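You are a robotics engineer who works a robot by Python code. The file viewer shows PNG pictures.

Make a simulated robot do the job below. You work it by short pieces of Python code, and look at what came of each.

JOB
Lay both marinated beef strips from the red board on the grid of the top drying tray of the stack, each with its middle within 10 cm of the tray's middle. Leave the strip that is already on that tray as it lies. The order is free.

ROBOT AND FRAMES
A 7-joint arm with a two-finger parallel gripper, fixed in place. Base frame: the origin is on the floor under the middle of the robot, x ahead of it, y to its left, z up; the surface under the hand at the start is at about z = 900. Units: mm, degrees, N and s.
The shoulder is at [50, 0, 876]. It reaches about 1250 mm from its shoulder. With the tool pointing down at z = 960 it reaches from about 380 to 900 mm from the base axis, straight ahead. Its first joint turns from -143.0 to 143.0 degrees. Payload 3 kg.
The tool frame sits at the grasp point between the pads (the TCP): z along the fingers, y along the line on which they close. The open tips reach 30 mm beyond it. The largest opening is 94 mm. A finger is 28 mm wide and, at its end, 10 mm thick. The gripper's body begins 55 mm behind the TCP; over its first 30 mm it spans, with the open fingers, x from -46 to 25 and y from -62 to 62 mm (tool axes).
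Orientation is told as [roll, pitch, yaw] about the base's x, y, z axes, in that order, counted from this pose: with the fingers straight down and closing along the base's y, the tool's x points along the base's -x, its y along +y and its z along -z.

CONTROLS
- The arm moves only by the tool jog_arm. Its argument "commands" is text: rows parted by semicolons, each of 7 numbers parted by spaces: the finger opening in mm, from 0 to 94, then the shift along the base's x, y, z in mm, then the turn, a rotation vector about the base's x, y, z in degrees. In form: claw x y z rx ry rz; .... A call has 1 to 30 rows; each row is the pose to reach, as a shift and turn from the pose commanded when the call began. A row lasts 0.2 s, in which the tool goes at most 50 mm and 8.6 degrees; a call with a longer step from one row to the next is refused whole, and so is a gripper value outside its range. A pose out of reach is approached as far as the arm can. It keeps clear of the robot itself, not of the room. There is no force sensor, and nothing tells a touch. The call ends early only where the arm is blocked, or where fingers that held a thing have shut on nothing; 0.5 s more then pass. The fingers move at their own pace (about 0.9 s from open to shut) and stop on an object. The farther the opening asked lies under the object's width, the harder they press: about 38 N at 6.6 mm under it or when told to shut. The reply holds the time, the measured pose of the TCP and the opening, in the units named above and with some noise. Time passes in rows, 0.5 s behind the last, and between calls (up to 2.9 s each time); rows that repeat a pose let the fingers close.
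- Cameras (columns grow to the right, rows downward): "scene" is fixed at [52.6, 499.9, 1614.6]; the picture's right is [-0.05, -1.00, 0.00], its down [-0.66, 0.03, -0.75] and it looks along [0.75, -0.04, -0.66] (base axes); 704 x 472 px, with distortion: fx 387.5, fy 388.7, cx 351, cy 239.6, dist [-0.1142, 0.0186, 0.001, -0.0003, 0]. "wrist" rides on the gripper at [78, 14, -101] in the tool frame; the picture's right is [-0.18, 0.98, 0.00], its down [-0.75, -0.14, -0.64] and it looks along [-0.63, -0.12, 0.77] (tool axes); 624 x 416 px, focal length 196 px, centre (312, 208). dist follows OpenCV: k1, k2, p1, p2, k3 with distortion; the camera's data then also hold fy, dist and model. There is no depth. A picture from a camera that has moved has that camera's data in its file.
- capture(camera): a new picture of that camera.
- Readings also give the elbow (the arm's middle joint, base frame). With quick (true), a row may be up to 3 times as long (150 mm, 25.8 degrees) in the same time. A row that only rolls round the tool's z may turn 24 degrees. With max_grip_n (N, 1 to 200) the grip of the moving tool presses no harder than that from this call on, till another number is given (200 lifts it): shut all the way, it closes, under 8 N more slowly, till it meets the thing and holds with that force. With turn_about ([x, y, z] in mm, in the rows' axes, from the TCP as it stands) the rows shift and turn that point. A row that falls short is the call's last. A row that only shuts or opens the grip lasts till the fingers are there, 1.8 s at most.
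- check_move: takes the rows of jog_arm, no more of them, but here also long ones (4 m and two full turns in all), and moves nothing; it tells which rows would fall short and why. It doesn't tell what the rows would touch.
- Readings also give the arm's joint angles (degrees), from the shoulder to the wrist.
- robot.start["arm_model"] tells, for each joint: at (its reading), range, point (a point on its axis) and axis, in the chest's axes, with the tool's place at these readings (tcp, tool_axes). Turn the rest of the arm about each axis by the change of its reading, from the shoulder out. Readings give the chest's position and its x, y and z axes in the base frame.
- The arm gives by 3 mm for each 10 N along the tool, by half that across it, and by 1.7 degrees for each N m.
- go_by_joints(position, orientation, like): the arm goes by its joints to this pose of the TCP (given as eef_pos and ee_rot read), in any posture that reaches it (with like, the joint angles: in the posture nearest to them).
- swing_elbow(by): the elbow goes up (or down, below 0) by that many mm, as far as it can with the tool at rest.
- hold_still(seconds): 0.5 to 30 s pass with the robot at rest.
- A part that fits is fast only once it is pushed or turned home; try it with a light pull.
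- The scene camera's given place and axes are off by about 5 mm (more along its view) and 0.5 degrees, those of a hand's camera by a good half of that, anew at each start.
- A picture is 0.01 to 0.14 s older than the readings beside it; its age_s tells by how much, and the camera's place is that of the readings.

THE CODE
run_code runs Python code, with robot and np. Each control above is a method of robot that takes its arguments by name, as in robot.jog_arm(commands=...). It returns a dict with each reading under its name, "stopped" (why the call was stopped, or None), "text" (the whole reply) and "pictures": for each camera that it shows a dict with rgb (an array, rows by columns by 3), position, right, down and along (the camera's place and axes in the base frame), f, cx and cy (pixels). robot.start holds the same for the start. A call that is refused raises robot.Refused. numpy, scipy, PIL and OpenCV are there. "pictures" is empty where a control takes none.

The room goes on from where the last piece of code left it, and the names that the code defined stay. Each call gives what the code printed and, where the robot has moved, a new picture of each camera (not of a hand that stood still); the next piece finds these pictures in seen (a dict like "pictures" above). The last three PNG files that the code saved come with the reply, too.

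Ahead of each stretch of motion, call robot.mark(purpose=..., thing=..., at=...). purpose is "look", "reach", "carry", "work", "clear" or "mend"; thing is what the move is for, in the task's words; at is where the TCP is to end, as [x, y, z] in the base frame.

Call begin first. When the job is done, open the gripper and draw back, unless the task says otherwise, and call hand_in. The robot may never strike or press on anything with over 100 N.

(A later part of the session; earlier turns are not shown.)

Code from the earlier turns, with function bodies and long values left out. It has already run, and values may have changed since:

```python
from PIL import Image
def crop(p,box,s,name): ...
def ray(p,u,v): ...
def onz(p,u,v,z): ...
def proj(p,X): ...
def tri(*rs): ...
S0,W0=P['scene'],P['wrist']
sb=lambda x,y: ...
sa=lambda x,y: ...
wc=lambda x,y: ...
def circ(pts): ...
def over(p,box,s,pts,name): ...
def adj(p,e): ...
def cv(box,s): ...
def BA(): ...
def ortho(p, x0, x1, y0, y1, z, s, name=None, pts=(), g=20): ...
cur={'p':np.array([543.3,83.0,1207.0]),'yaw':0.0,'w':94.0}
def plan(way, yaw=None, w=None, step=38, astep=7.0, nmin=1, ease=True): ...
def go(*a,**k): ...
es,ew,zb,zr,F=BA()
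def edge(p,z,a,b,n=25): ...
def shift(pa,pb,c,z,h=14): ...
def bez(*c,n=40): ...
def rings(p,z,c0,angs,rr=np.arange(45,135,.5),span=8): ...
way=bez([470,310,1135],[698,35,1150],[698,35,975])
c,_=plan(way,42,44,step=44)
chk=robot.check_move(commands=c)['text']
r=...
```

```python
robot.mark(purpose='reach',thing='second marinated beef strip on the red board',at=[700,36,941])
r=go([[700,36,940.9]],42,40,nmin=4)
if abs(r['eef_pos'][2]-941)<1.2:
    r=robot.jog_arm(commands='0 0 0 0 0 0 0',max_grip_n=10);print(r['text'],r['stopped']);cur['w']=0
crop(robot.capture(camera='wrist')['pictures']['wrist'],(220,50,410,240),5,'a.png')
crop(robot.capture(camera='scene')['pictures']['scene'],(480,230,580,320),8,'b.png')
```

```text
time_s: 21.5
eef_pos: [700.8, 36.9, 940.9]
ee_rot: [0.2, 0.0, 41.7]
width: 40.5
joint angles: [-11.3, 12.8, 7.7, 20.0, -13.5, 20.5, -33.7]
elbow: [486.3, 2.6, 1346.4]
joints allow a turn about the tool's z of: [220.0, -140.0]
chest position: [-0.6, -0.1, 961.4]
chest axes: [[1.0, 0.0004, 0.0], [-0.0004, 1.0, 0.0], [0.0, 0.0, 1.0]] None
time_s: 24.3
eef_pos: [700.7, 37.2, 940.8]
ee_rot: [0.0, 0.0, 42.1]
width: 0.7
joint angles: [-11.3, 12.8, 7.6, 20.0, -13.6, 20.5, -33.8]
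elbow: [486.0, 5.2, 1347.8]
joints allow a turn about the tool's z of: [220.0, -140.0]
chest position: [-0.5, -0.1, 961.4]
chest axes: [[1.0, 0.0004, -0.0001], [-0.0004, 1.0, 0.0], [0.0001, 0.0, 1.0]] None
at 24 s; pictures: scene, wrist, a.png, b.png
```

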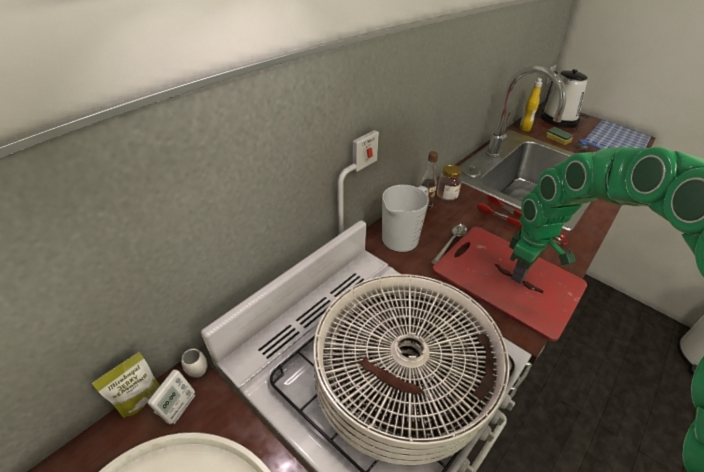

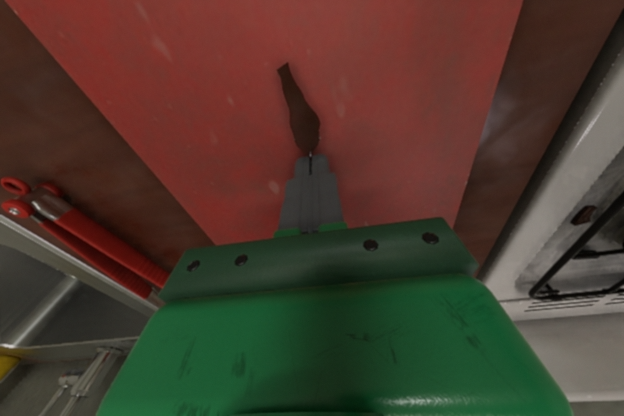

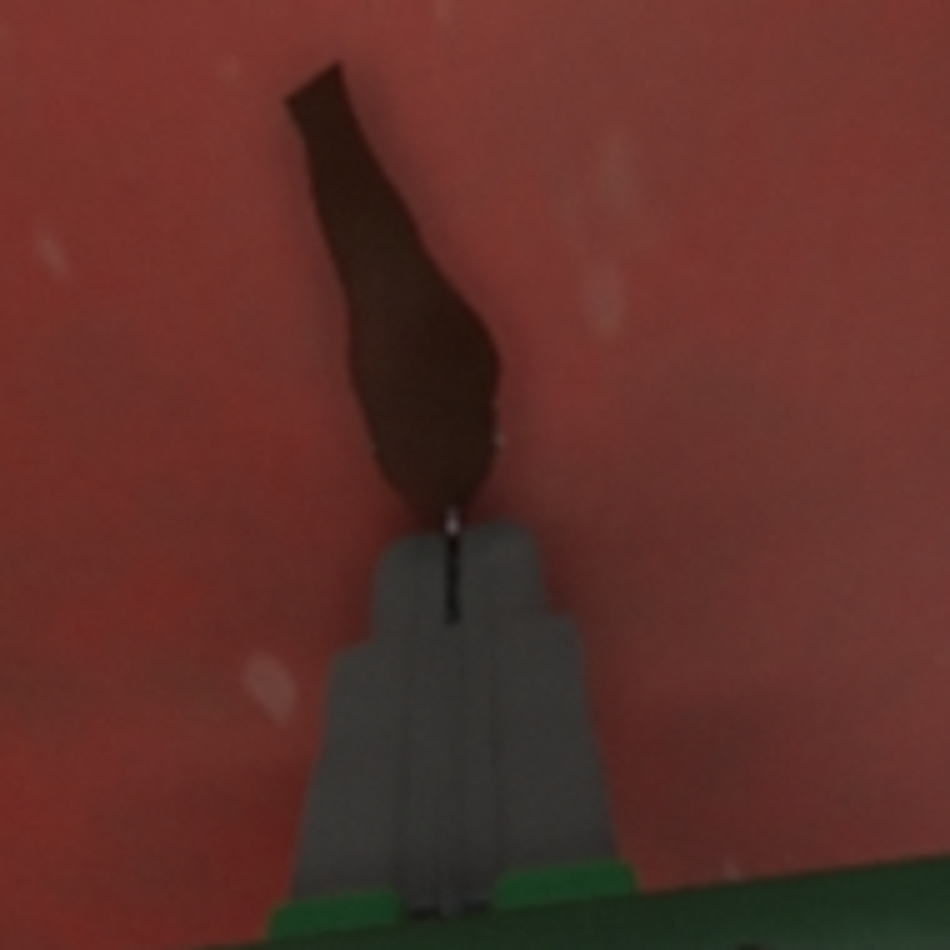

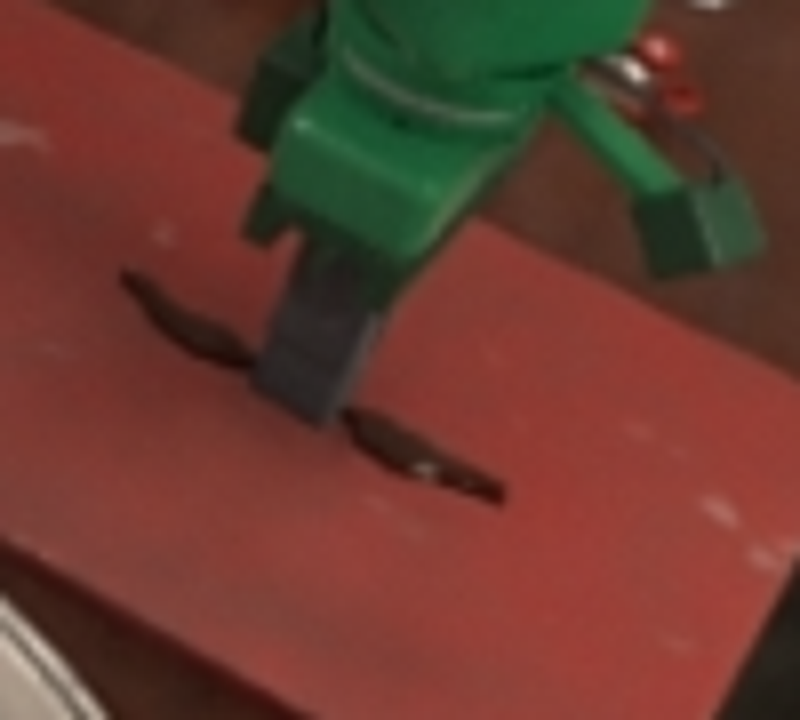

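```python
way=bez([700,36,1120],[690,70,1190],[520,320,1190],[507,339,1120])
for q in way[::4]: print(q,round(np.hypot(q[0]-441,q[1]-368)))
c,_=plan(way,65);chk=robot.check_move(commands=c)['text'];print(chk)
if 'every row' in chk:
    robot.mark(purpose='carry',thing='second marinated beef strip to the top drying tray',at=[507,339,1050])
    r=go(way,65)
crop(robot.capture(camera='wrist')['pictures']['wrist'],(220,50,410,240),5,'a.png')
crop(robot.capture(camera='scene')['pictures']['scene'],(370,250,500,360),7,'b.png')
```

```text
[700.   36.1 958.4] 421
[ 698.    40.5 1020.5] 416
[ 691.3   53.  1070.6] 402
[ 678.3   75.5 1109.5] 377
[ 658.3  108.2 1137.9] 339
[ 632.1  149.8 1156.2] 290
[ 601.3  197.4 1165.2] 234
[ 568.8  246.9 1165. ] 176
[ 538.6  292.2 1156.1] 124
[ 515.7  326.2 1138.6] 86
every row is in reach
time_s: 28.4
eef_pos: [505.0, 340.6, 1118.7]
ee_rot: [-0.2, 0.1, 64.8]
width: 0.6
joint angles: [-36.5, 6.8, -0.3, 20.2, 0.3, 26.3, -28.1]
elbow: [306.1, 192.2, 1466.7]
joints allow a turn about the tool's z of: [220.0, -160.0]
chest position: [-0.5, -0.0, 961.4]
chest axes: [[1.0, 0.0004, -0.0001], [-0.0004, 1.0, -0.0001], [0.0001, 0.0001, 1.0]] None
at 28 s; pictures: scene, wrist, a.png, b.png
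```

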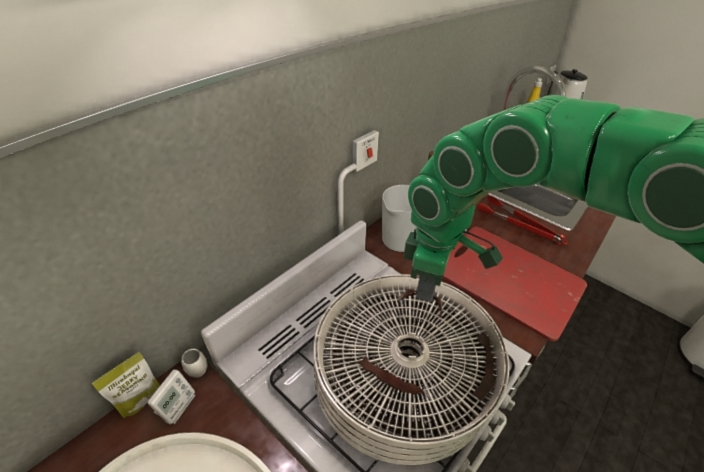

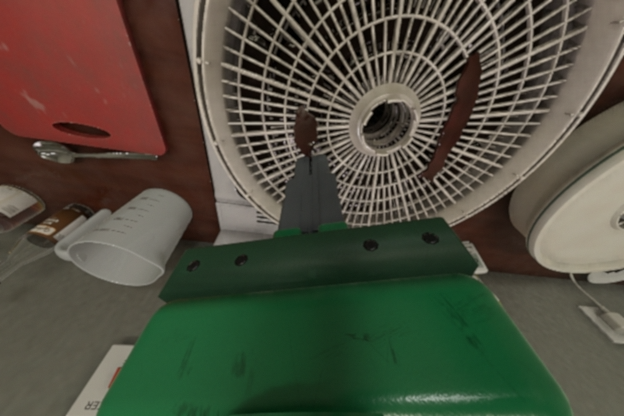

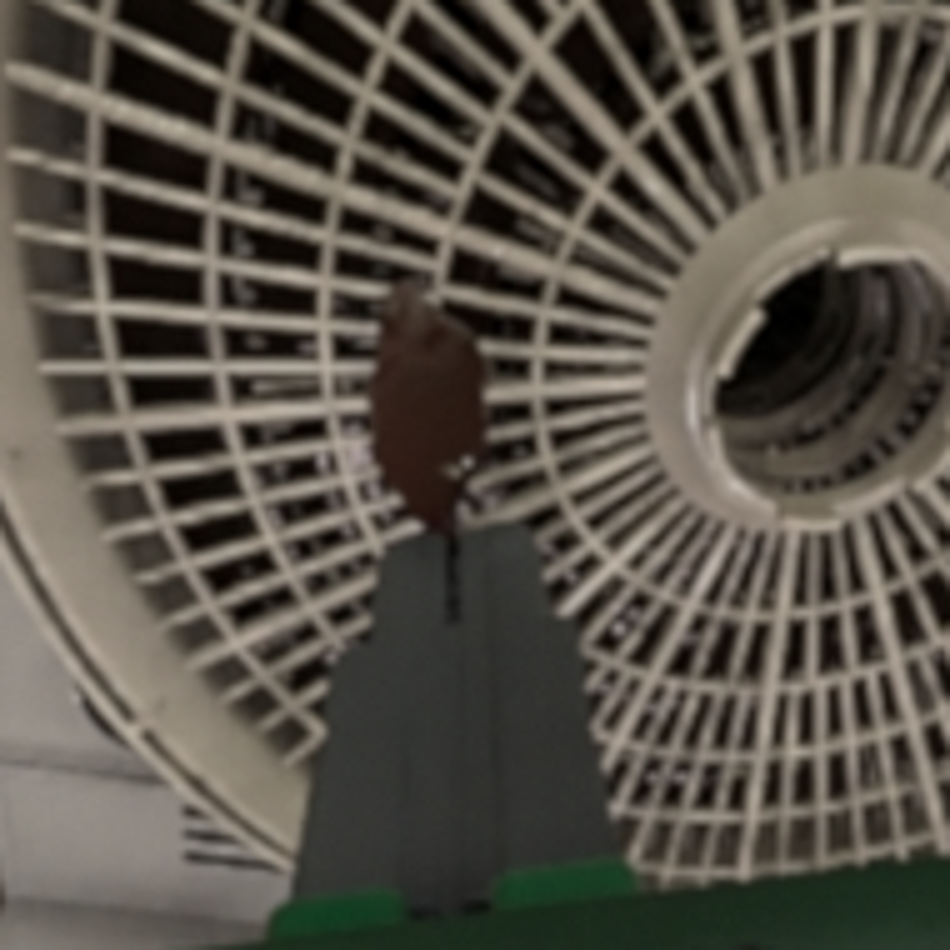

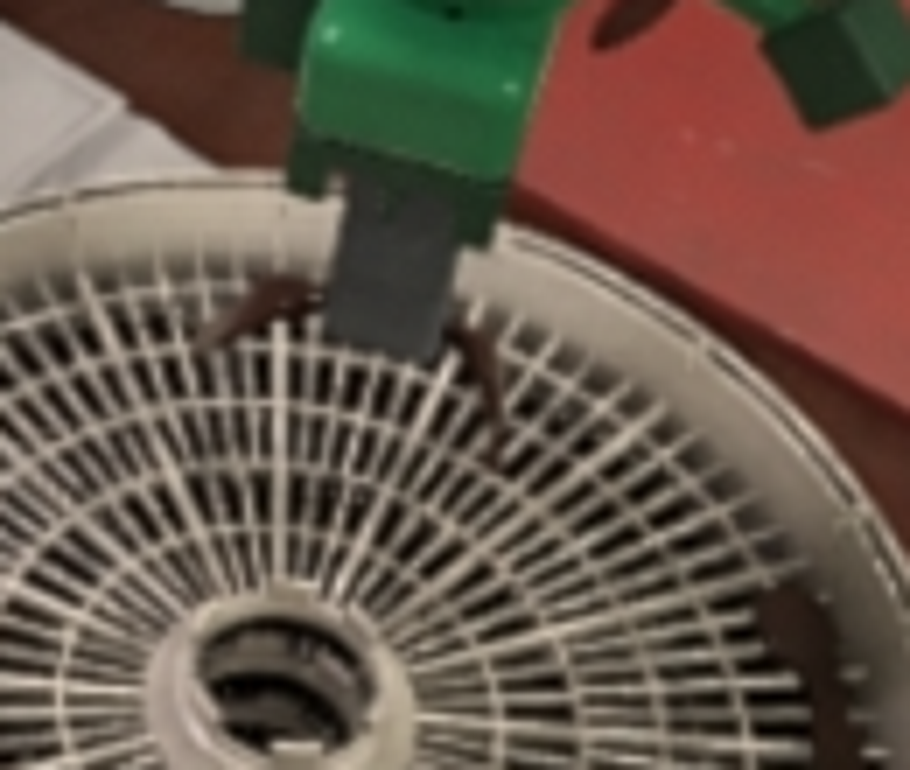

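```python
S5=adj(seen['scene'],es);W5=adj(seen['wrist'],ew);T5=np.array(r['eef_pos'])
s5=cv((370,250),7);w5=cv((220,50),5)
u=np.array([np.cos(np.radians(65)),np.sin(np.radians(65)),0]);nn=np.array([-u[1],u[0],0])
X,e=tri(ray(S5,*s5(497,465)),ray(W5,*w5(408,283)));print('near end',(X-T5)@u,(X-T5)@nn,X[2]-T5[2]+30,e)
for q in [(497,465),(495,410),(480,355),(455,325),(430,365),(322,340),(310,298),(270,298),(235,322),(200,350)]:
    o,d=ray(S5,*s5(*q));X=o+d*((T5-o)@nn)/(d@nn);print(q,round((X-T5)@u,1),round(X[2]-T5[2]+30,1))
ims=np.mean([robot.capture(camera='scene')['pictures']['scene']['rgb'] for i in range(4)],0)
crop({'rgb':ims},(385,275,460,330),13,'a.png')
```

```text
near end -36.604190435906666 -6.9361251928390555 -47.01175087664842 [np.float64(0.1664565353107847), np.float64(0.1664565353106653)]
(497, 465) -36.8 -38.6
(495, 410) -32.6 -17.7
(480, 355) -25.4 1.0
(455, 325) -17.6 9.2
(430, 365) -13.8 -8.3
(322, 340) 14.5 -11.3
(310, 298) 19.6 3.0
(270, 298) 29.8 -1.5
(235, 322) 37.8 -14.7
(200, 350) 45.9 -29.8
at 28 s; pictures: a.png
```

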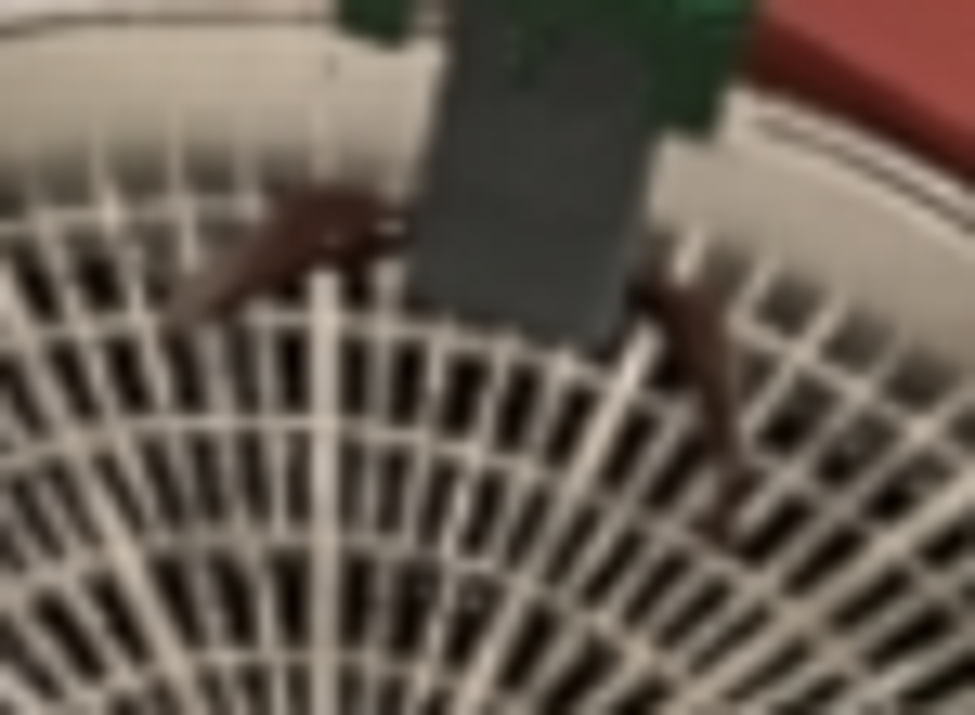

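```python
prof=[(-1,1111),(-2,1101),(1,1093),(8,1087),(15,1082),(20,1077),(19,1071),(14,1064),(11,1057),(10,1052.5),(10,1050)]
rows='; '.join('0 %.2f %.2f %.2f 0 0 0'%(a*u[0],a*u[1],z-cur['p'][2]) for a,z in prof)
end=np.r_[cur['p'][:2]+10*u[:2],1050]
robot.mark(purpose='carry',thing='second marinated beef strip onto the grid of the top drying tray',at=end.round(1).tolist())
r=robot.jog_arm(commands=rows);print(r['text'],r['stopped']);cur['p']=end
crop(robot.capture(camera='wrist')['pictures']['wrist'],(220,30,410,220),5,'a.png')
crop(robot.capture(camera='scene')['pictures']['scene'],(360,260,490,370),7,'b.png')
```

```text
time_s: 30.9
eef_pos: [509.8, 349.6, 1049.7]
ee_rot: [-0.1, 0.1, 64.8]
width: 0.6
joint angles: [-36.8, 7.9, -0.4, 22.1, 0.7, 22.7, -27.9]
elbow: [326.2, 210.3, 1437.0]
joints allow a turn about the tool's z of: [220.0, -160.0]
chest position: [-0.5, -0.0, 961.4]
chest axes: [[1.0, 0.0004, -0.0001], [-0.0004, 1.0, -0.0001], [0.0001, 0.0001, 1.0]] None
at 31 s; pictures: scene, wrist, a.png, b.png
```

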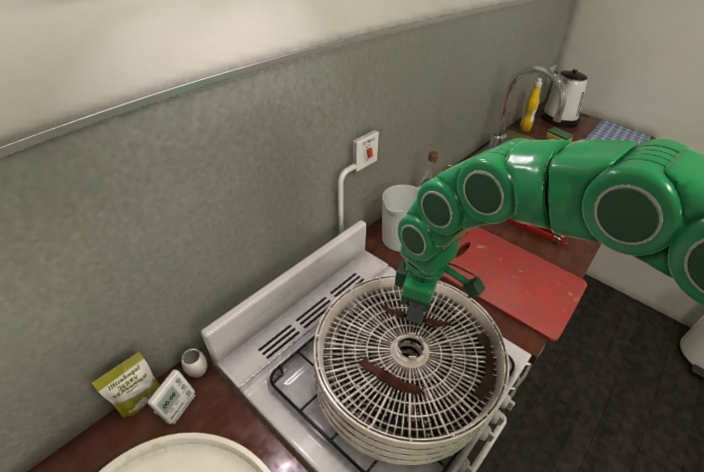

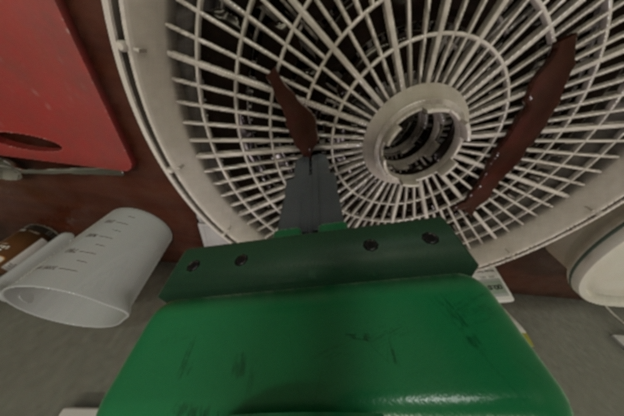

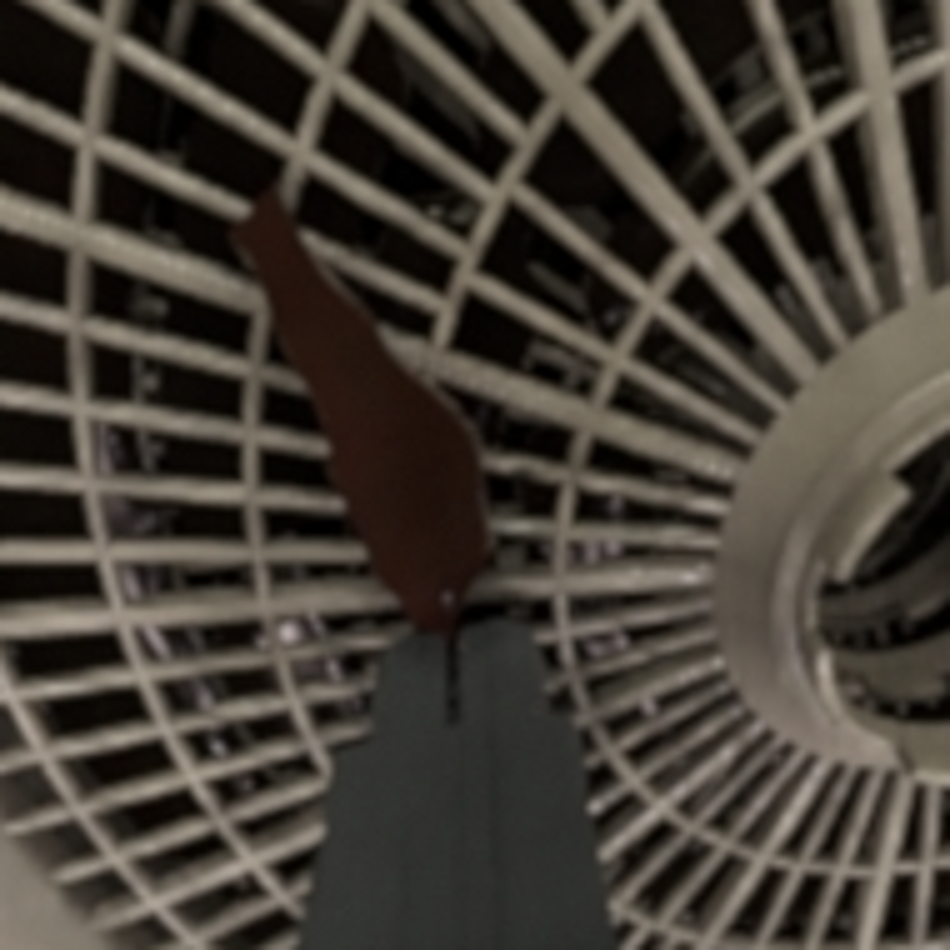

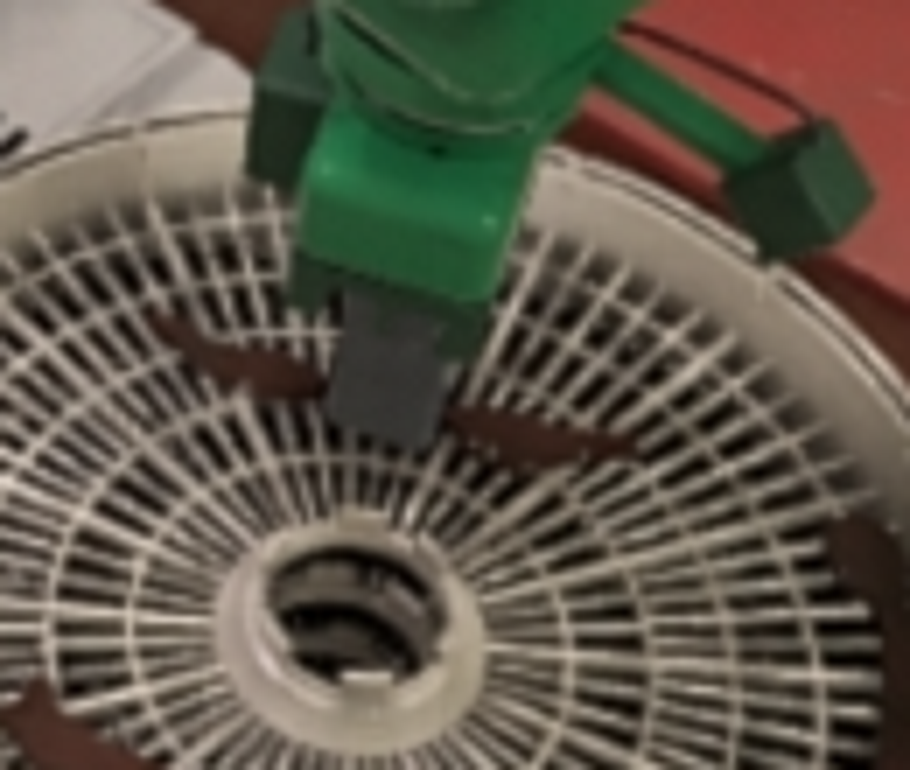

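```python
end=cur['p']+[0,-10,150]
robot.mark(purpose='clear',thing='second marinated beef strip on the top drying tray',at=end.round(1).tolist())
r=robot.jog_arm(commands='40 0 0 0 0 0 0; 40 0 0 8 0 0 0; 40 0 0 26 0 0 0; 50 0 0 55 0 0 0; 65 0 -3 92 0 0 0; 80 0 -7 127 0 0 0; 90 0 -10 150 0 0 0');print(r['text'],r['stopped'])
cur['p']=end;cur['w']=90
Sf=adj(robot.capture(camera='scene')['pictures']['scene'],es);Wf=adj(robot.capture(camera='wrist')['pictures']['wrist'],ew)
ring=[(441.5+100*np.cos(a),369+100*np.sin(a)) for a in np.linspace(0,2*np.pi,40)]
ortho(Sf,250,630,180,560,1016,2.5,'a.png',pts=ring);ortho(Wf,250,630,180,560,1016,2.5,'b.png',pts=ring)
a=np.asarray(Sf['rgb']).astype(float);b=np.asarray(S0['rgb']).astype(float)
a*=np.median(b/(a+1))
Image.fromarray(np.clip(abs(a-b)*3,0,255).astype(np.uint8)).save('c.png')
```

```text
time_s: 33.2
eef_pos: [511.3, 336.3, 1198.5]
ee_rot: [-0.2, 0.2, 65.3]
width: 89.8
joint angles: [-36.0, 6.8, -0.2, 16.6, 0.1, 31.1, -29.2]
elbow: [297.8, 182.4, 1494.2]
joints allow a turn about the tool's z of: [210.0, -150.0]
chest position: [-0.5, -0.0, 961.4]
chest axes: [[1.0, 0.0004, -0.0001], [-0.0004, 1.0, -0.0001], [0.0001, 0.0001, 1.0]] None
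at 33 s; pictures: scene, wrist, a.png, b.png, c.png
```

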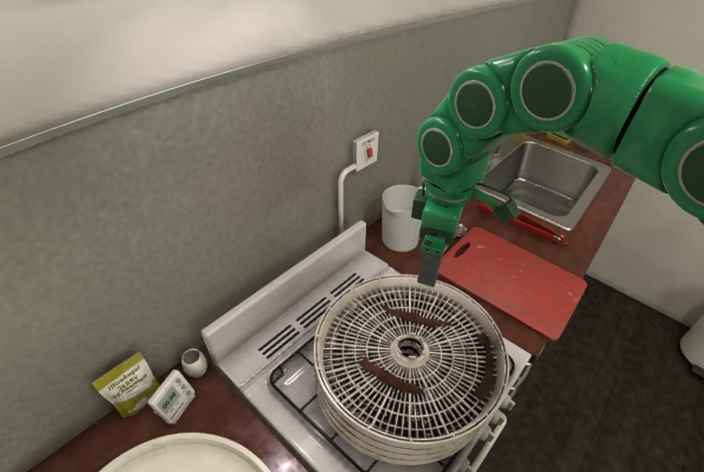

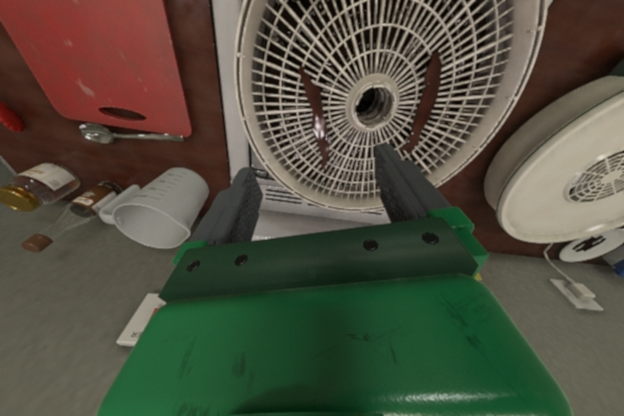

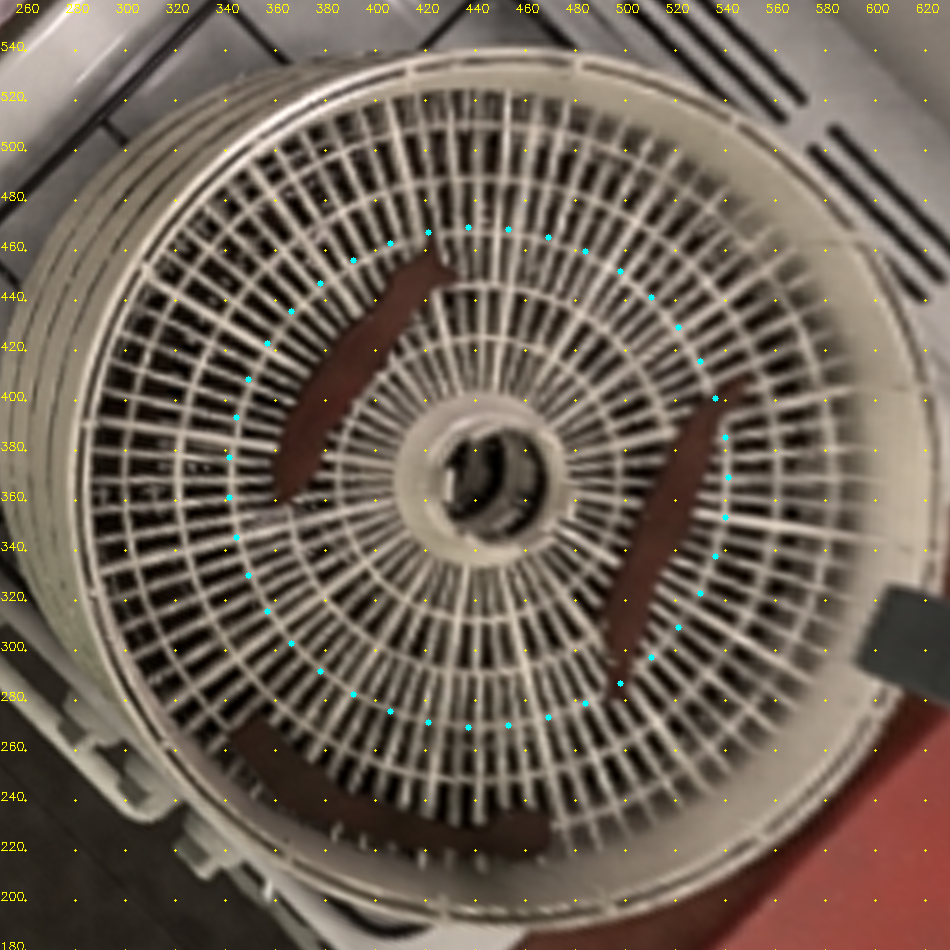

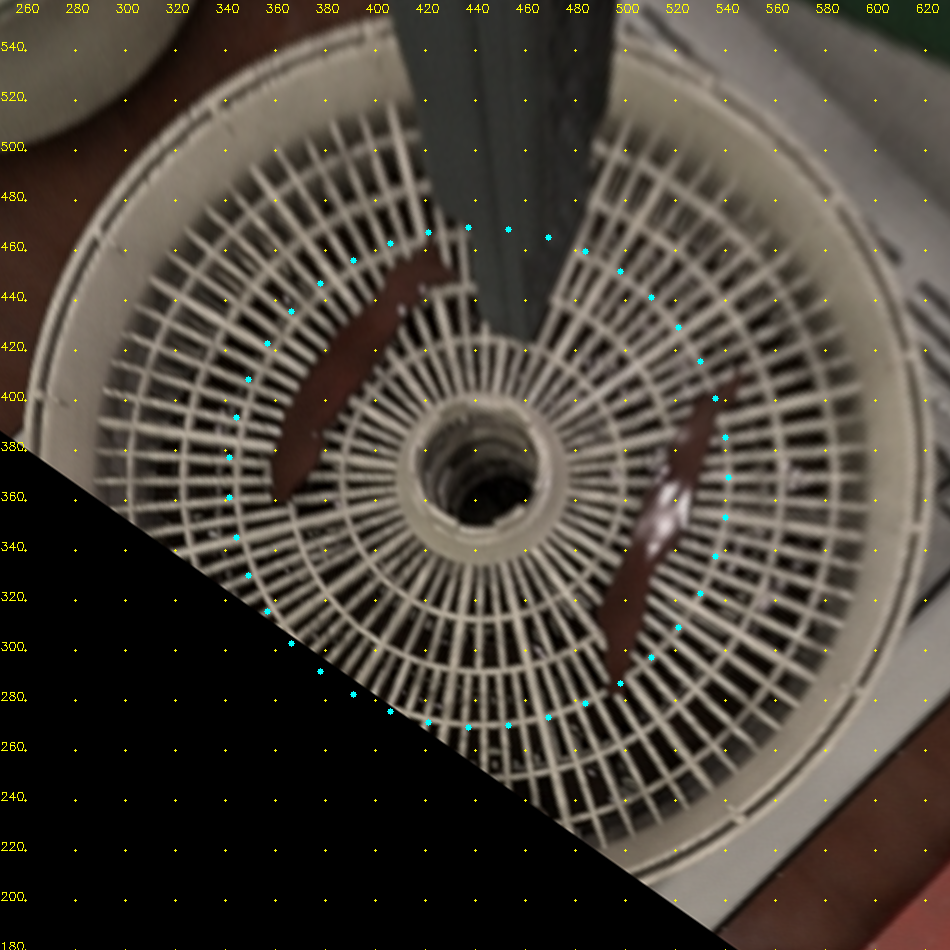

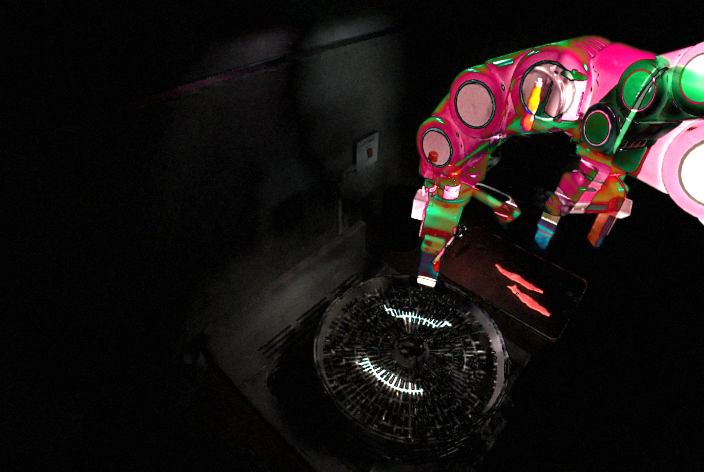

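Request:
hand_in()

```text
Handed in.
```

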